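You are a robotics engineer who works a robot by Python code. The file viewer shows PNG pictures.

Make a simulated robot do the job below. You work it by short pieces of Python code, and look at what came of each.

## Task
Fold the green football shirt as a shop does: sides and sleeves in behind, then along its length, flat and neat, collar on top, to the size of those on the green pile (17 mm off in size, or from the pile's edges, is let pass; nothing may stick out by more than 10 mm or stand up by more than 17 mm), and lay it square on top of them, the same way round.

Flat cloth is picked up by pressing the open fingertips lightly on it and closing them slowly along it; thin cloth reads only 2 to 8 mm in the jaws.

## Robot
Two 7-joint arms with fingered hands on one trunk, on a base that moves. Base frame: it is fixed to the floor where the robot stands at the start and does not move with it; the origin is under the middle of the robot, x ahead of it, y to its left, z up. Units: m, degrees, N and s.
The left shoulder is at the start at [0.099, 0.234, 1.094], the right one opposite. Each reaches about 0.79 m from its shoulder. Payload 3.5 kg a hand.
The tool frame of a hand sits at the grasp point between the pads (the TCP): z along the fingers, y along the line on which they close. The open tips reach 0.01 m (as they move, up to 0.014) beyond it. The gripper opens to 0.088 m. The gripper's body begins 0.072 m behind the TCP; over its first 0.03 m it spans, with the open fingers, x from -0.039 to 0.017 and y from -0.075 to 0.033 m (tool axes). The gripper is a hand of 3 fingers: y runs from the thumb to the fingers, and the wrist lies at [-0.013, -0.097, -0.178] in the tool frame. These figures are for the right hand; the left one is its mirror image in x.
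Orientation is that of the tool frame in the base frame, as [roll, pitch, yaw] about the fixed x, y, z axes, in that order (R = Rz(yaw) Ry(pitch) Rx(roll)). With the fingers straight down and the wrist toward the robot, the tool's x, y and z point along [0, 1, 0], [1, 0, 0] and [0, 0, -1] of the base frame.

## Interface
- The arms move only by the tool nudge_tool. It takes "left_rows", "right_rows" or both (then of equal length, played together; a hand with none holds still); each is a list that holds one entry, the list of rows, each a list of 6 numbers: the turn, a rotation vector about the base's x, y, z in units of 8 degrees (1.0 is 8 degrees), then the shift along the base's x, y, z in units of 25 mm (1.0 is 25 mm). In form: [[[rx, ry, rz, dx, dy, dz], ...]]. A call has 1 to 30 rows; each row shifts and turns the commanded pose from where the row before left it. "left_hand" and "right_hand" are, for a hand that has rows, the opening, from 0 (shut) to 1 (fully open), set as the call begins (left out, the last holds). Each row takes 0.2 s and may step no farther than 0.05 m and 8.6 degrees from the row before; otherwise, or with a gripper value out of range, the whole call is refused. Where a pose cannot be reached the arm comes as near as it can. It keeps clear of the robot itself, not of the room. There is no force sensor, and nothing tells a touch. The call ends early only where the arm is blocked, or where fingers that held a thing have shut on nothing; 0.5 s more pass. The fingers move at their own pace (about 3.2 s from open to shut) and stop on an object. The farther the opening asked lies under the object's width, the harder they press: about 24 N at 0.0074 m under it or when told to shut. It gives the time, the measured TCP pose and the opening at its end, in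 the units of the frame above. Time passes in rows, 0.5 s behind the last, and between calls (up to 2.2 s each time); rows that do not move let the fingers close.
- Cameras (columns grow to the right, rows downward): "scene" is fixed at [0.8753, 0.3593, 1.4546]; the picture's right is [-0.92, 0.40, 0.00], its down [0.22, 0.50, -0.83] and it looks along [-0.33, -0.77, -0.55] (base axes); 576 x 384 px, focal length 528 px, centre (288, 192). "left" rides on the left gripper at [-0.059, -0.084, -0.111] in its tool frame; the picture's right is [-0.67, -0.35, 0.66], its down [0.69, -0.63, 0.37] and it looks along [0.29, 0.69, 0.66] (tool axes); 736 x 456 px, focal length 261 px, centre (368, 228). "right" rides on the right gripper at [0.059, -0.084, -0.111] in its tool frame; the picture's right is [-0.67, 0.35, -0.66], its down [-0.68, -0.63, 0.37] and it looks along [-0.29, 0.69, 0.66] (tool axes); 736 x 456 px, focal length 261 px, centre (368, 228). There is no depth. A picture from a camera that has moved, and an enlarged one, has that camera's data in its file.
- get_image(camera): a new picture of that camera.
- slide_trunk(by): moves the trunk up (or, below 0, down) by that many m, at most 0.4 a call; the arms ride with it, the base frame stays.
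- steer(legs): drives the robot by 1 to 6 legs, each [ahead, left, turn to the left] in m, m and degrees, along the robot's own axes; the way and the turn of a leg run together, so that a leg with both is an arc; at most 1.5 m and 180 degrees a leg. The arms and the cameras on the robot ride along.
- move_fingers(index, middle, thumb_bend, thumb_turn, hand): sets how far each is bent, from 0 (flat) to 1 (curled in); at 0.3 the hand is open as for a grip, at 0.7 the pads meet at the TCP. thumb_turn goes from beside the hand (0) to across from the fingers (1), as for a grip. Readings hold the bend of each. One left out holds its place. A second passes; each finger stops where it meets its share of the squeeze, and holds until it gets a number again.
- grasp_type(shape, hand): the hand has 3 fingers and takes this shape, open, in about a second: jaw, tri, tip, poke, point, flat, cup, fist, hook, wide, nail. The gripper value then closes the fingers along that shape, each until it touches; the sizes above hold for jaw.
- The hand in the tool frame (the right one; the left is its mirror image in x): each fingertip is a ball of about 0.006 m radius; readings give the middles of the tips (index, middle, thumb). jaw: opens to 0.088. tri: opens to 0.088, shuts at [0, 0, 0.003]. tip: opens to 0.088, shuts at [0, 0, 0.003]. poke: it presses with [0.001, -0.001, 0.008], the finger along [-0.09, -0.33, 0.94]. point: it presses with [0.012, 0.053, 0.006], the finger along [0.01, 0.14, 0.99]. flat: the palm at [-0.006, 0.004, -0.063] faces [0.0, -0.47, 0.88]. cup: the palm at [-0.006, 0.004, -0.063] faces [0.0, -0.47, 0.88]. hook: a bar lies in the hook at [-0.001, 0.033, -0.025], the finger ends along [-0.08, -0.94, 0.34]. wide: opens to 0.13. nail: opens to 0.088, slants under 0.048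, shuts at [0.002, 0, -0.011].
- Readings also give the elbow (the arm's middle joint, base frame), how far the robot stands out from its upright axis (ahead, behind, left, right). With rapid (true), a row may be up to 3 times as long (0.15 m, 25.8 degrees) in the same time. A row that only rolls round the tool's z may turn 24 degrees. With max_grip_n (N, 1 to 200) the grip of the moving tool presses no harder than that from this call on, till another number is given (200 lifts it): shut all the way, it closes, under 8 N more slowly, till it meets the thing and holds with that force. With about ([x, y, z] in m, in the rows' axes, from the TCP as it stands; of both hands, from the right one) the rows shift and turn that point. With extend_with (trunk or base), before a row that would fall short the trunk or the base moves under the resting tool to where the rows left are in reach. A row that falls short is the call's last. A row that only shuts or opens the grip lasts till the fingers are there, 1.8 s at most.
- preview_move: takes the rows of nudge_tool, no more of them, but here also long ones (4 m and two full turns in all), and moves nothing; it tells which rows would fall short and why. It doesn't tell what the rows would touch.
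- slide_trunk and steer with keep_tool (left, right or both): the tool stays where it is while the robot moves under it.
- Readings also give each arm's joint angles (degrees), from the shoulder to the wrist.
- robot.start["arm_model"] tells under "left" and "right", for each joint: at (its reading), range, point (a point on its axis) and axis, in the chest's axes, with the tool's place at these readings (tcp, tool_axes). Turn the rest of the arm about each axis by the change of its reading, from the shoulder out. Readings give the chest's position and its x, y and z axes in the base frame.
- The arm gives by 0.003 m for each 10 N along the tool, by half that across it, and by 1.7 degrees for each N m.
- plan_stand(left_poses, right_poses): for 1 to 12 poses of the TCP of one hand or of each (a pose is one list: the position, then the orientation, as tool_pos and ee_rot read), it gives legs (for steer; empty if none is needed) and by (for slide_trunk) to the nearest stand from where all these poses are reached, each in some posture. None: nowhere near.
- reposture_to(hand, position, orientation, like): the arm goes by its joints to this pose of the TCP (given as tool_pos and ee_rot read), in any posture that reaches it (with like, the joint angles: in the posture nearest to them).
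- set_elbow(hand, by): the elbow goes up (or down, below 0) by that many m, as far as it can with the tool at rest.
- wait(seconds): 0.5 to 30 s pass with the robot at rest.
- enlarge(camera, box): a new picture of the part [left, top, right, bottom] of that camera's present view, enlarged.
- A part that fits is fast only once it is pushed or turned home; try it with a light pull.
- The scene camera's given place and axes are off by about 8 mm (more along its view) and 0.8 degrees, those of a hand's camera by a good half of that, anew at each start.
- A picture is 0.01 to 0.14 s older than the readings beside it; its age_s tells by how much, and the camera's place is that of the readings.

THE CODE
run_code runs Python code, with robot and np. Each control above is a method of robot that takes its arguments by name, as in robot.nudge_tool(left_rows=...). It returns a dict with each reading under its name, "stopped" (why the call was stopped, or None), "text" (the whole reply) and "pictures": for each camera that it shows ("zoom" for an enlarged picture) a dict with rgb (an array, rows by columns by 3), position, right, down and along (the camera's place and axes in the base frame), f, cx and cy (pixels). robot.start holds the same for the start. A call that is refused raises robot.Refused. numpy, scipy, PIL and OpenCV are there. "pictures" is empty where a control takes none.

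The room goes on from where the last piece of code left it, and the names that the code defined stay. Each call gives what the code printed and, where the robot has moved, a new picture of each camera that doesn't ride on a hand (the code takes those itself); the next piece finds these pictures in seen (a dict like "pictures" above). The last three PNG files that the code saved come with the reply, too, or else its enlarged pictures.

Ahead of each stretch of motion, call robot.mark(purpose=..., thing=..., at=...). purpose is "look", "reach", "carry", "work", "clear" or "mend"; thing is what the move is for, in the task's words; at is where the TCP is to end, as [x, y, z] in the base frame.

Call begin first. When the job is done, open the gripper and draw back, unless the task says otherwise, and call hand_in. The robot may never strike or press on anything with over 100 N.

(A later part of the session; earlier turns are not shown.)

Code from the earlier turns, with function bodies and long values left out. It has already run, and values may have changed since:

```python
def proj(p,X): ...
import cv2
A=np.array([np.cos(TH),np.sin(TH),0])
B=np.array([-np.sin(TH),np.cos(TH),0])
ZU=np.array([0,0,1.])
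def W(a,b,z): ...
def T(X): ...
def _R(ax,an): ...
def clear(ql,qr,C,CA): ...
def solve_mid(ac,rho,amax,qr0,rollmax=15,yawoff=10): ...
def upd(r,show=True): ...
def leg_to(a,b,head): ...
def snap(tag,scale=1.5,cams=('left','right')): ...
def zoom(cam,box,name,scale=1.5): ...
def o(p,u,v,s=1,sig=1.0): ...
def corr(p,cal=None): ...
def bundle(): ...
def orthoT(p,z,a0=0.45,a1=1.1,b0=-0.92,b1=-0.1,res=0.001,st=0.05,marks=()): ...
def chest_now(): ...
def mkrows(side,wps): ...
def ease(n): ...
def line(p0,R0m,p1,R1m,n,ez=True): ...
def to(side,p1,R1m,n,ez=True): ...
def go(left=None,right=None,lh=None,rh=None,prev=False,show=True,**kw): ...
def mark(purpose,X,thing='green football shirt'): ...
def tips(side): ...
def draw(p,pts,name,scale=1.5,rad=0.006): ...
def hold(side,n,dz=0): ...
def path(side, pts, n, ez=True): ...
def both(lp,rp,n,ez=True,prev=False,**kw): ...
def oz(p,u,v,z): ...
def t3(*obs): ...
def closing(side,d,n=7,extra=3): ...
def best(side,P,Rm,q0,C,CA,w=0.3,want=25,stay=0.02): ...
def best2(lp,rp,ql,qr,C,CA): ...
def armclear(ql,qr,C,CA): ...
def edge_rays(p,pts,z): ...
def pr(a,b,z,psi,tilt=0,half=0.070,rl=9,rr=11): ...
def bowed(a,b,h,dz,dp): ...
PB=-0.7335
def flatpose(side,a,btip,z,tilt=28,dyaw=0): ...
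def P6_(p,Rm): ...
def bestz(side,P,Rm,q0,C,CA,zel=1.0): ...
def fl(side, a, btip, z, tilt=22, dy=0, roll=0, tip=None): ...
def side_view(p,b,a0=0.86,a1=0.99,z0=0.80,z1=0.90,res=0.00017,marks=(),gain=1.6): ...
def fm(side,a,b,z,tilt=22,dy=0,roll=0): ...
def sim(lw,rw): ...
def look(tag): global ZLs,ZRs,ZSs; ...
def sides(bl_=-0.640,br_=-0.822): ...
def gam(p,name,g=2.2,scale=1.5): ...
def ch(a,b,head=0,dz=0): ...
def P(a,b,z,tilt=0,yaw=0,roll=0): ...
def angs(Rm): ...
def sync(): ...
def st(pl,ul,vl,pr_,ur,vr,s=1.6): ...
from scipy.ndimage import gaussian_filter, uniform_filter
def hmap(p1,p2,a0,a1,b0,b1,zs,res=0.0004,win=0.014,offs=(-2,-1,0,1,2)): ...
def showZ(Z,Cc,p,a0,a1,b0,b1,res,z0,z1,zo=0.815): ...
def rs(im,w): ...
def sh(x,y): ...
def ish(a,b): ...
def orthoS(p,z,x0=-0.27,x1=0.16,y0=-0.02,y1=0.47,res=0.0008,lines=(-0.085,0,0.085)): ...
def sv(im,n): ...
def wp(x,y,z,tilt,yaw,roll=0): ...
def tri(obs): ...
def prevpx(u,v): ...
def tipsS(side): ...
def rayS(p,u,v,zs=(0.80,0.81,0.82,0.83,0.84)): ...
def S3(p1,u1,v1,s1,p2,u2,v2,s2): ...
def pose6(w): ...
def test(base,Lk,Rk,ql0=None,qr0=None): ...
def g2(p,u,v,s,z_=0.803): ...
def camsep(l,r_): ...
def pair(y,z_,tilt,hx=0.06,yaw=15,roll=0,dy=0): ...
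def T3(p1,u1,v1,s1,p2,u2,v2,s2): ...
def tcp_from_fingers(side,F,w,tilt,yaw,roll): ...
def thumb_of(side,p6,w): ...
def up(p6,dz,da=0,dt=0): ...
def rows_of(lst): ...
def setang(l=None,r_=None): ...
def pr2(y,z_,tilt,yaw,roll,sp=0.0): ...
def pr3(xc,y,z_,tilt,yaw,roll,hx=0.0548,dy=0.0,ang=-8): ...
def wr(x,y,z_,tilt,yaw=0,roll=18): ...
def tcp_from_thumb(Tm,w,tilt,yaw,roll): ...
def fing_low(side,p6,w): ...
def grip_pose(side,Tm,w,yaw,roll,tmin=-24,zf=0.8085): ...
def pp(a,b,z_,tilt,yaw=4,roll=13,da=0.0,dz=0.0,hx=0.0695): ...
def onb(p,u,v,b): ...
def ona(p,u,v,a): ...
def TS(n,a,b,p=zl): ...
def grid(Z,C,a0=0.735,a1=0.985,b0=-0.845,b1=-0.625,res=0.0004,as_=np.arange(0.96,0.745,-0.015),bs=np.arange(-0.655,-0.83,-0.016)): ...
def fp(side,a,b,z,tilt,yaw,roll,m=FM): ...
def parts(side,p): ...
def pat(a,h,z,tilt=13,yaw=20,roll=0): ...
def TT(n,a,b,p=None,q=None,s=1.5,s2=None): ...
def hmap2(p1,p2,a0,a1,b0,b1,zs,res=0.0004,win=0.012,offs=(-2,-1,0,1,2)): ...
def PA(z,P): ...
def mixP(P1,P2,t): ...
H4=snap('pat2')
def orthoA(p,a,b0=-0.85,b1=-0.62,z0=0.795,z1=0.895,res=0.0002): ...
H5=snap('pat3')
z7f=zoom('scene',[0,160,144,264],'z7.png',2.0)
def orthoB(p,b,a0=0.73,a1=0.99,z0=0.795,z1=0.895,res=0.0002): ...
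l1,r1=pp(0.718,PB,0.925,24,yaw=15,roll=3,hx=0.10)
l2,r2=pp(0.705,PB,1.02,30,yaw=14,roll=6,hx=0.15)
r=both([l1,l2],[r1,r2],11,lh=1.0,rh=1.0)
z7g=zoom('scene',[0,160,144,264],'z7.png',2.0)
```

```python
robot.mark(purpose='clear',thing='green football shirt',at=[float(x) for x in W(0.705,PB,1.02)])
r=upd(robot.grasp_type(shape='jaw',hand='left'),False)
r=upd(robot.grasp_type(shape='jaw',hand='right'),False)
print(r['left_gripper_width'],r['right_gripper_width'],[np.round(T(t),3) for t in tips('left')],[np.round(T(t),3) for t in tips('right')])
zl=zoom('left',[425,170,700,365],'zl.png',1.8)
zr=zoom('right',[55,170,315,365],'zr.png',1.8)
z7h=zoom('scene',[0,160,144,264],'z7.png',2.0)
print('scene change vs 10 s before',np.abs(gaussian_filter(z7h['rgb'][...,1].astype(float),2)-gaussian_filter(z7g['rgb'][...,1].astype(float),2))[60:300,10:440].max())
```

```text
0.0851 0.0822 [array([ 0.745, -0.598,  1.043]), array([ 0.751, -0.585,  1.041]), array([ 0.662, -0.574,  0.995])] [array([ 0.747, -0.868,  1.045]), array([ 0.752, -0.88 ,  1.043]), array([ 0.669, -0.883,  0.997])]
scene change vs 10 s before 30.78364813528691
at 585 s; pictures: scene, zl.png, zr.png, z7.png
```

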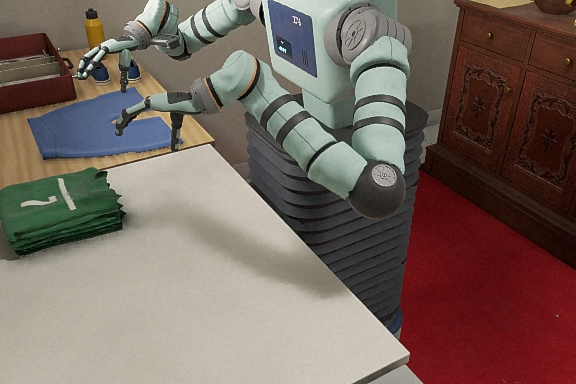

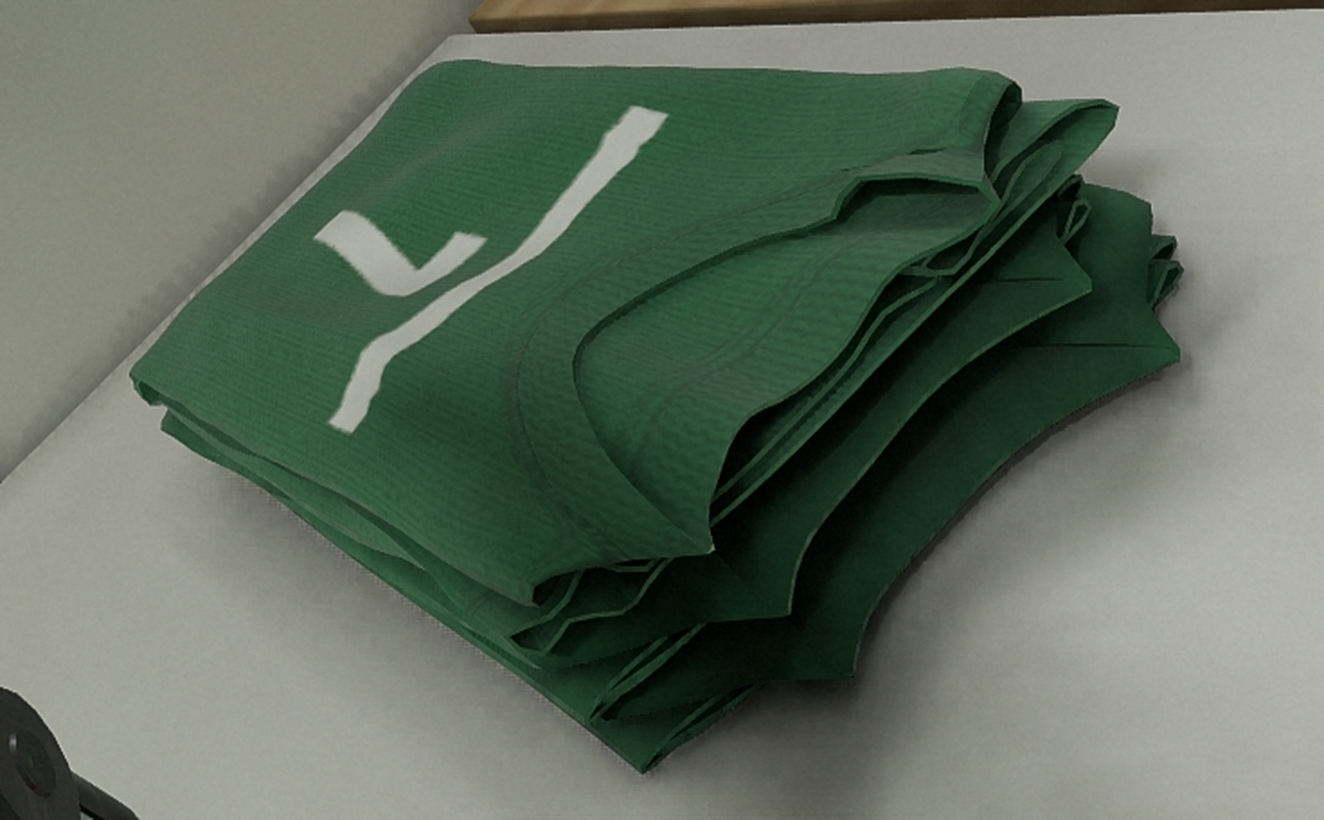

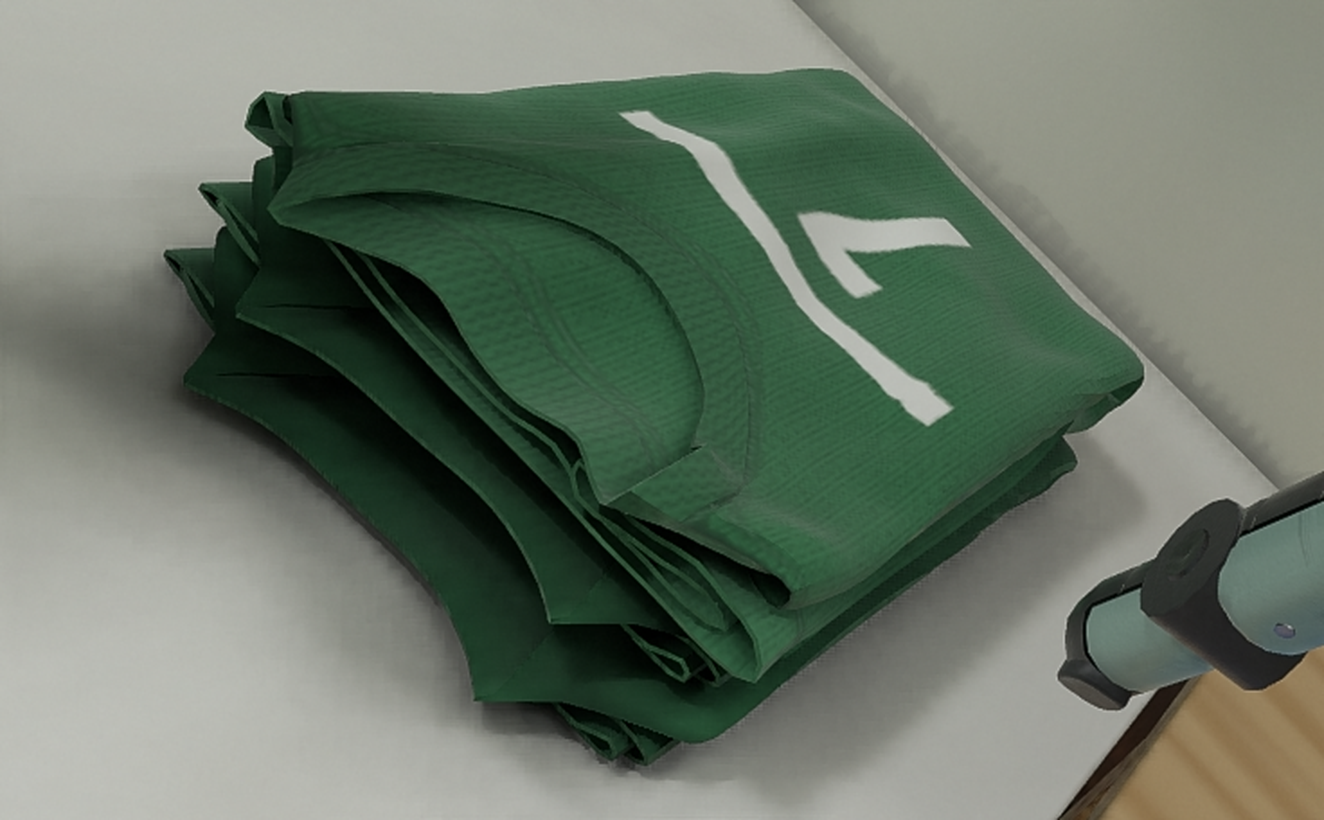

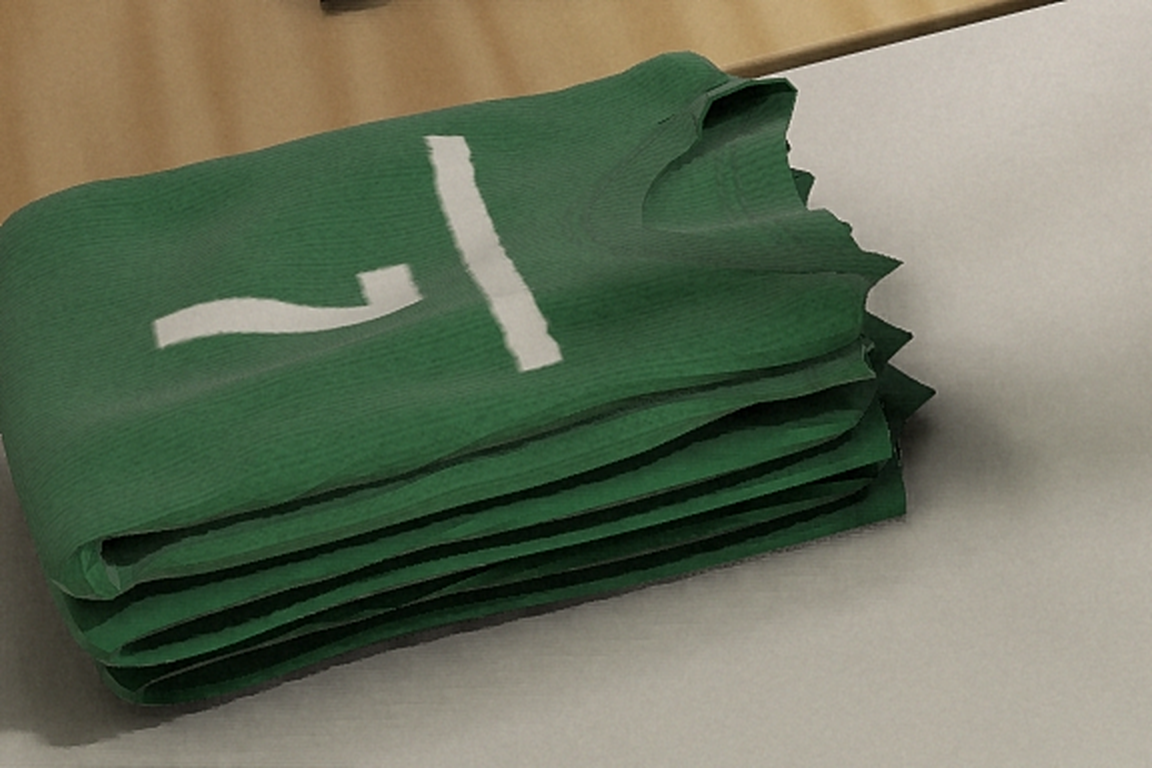

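```python
def TT(n,a,b):
    x=T3(zl,a[0],a[1],1.8,zr,b[0],b[1],1.8); print(n,x[0],x[2])
TT('collar point L',(710,552),(269,207)); TT('pile collar L',(790,614),(237,318))
TT('collar point R',(998,203),(603,503)); TT('pile collar R',(1090,292),(551,622))
TT('hem L',(513,638),(265,93)); TT('pile hem L',(591,721),(200,186))
TT('hem R',(1117,106),(754,682)); TT('shoulder R',(1020,92),(788,605))
TT('bar crest',(375,348),(712,148)); TT('digit far',(330,223),(958,232))
print('fold far left',T3(zl,131,375,1.8,z7h,72,560,2.0)[0],'fold far right',T3(zl,440,62,1.8,zr,1142,372,1.8)[0])
print('fold far edge mid', onb(z7h,1,200,-0.733), 'lower pile right', oz(zr,1000/1.8,510/1.8,0.812))
```

```text
collar point L [0.75, -0.6827, 0.8565] [[0.0, 0.0], [0.0, -0.0]]
pile collar L [0.7513, -0.6888, 0.827] [[0.9, 0.6], [1.0, -0.4]]
collar point R [0.7539, -0.7791, 0.8609] [[1.4, 0.7], [1.2, -0.8]]
pile collar R [0.754, -0.7864, 0.826] [[0.3, 0.1], [0.2, -0.2]]
hem L [0.7713, -0.6455, 0.8536] [[-0.7, -0.6], [-0.9, 0.4]]
pile hem L [0.769, -0.6459, 0.8231] [[-0.1, -0.1], [-0.1, 0.0]]
hem R [0.766, -0.8273, 0.8415] [[1.2, 0.5], [0.9, -0.7]]
shoulder R [0.7752, -0.819, 0.8536] [[0.5, 0.2], [0.4, -0.3]]
bar crest [0.8507, -0.6912, 0.8721] [[0.2, 0.2], [0.2, -0.1]]
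digit far [0.9312, -0.7357, 0.8629] [[-0.0, -0.0], [-0.0, 0.0]]
fold far left [0.9623, -0.6483, 0.8584] fold far right [0.9558, -0.819, 0.8627]
fold far edge mid [ 0.9701 -0.733   0.8558] lower pile right [ 0.904  -0.8223  0.812 ]
at 585 s; pictures: none, as the robot has not moved
```

Request:
hand_in()

```text
Handed in.
```

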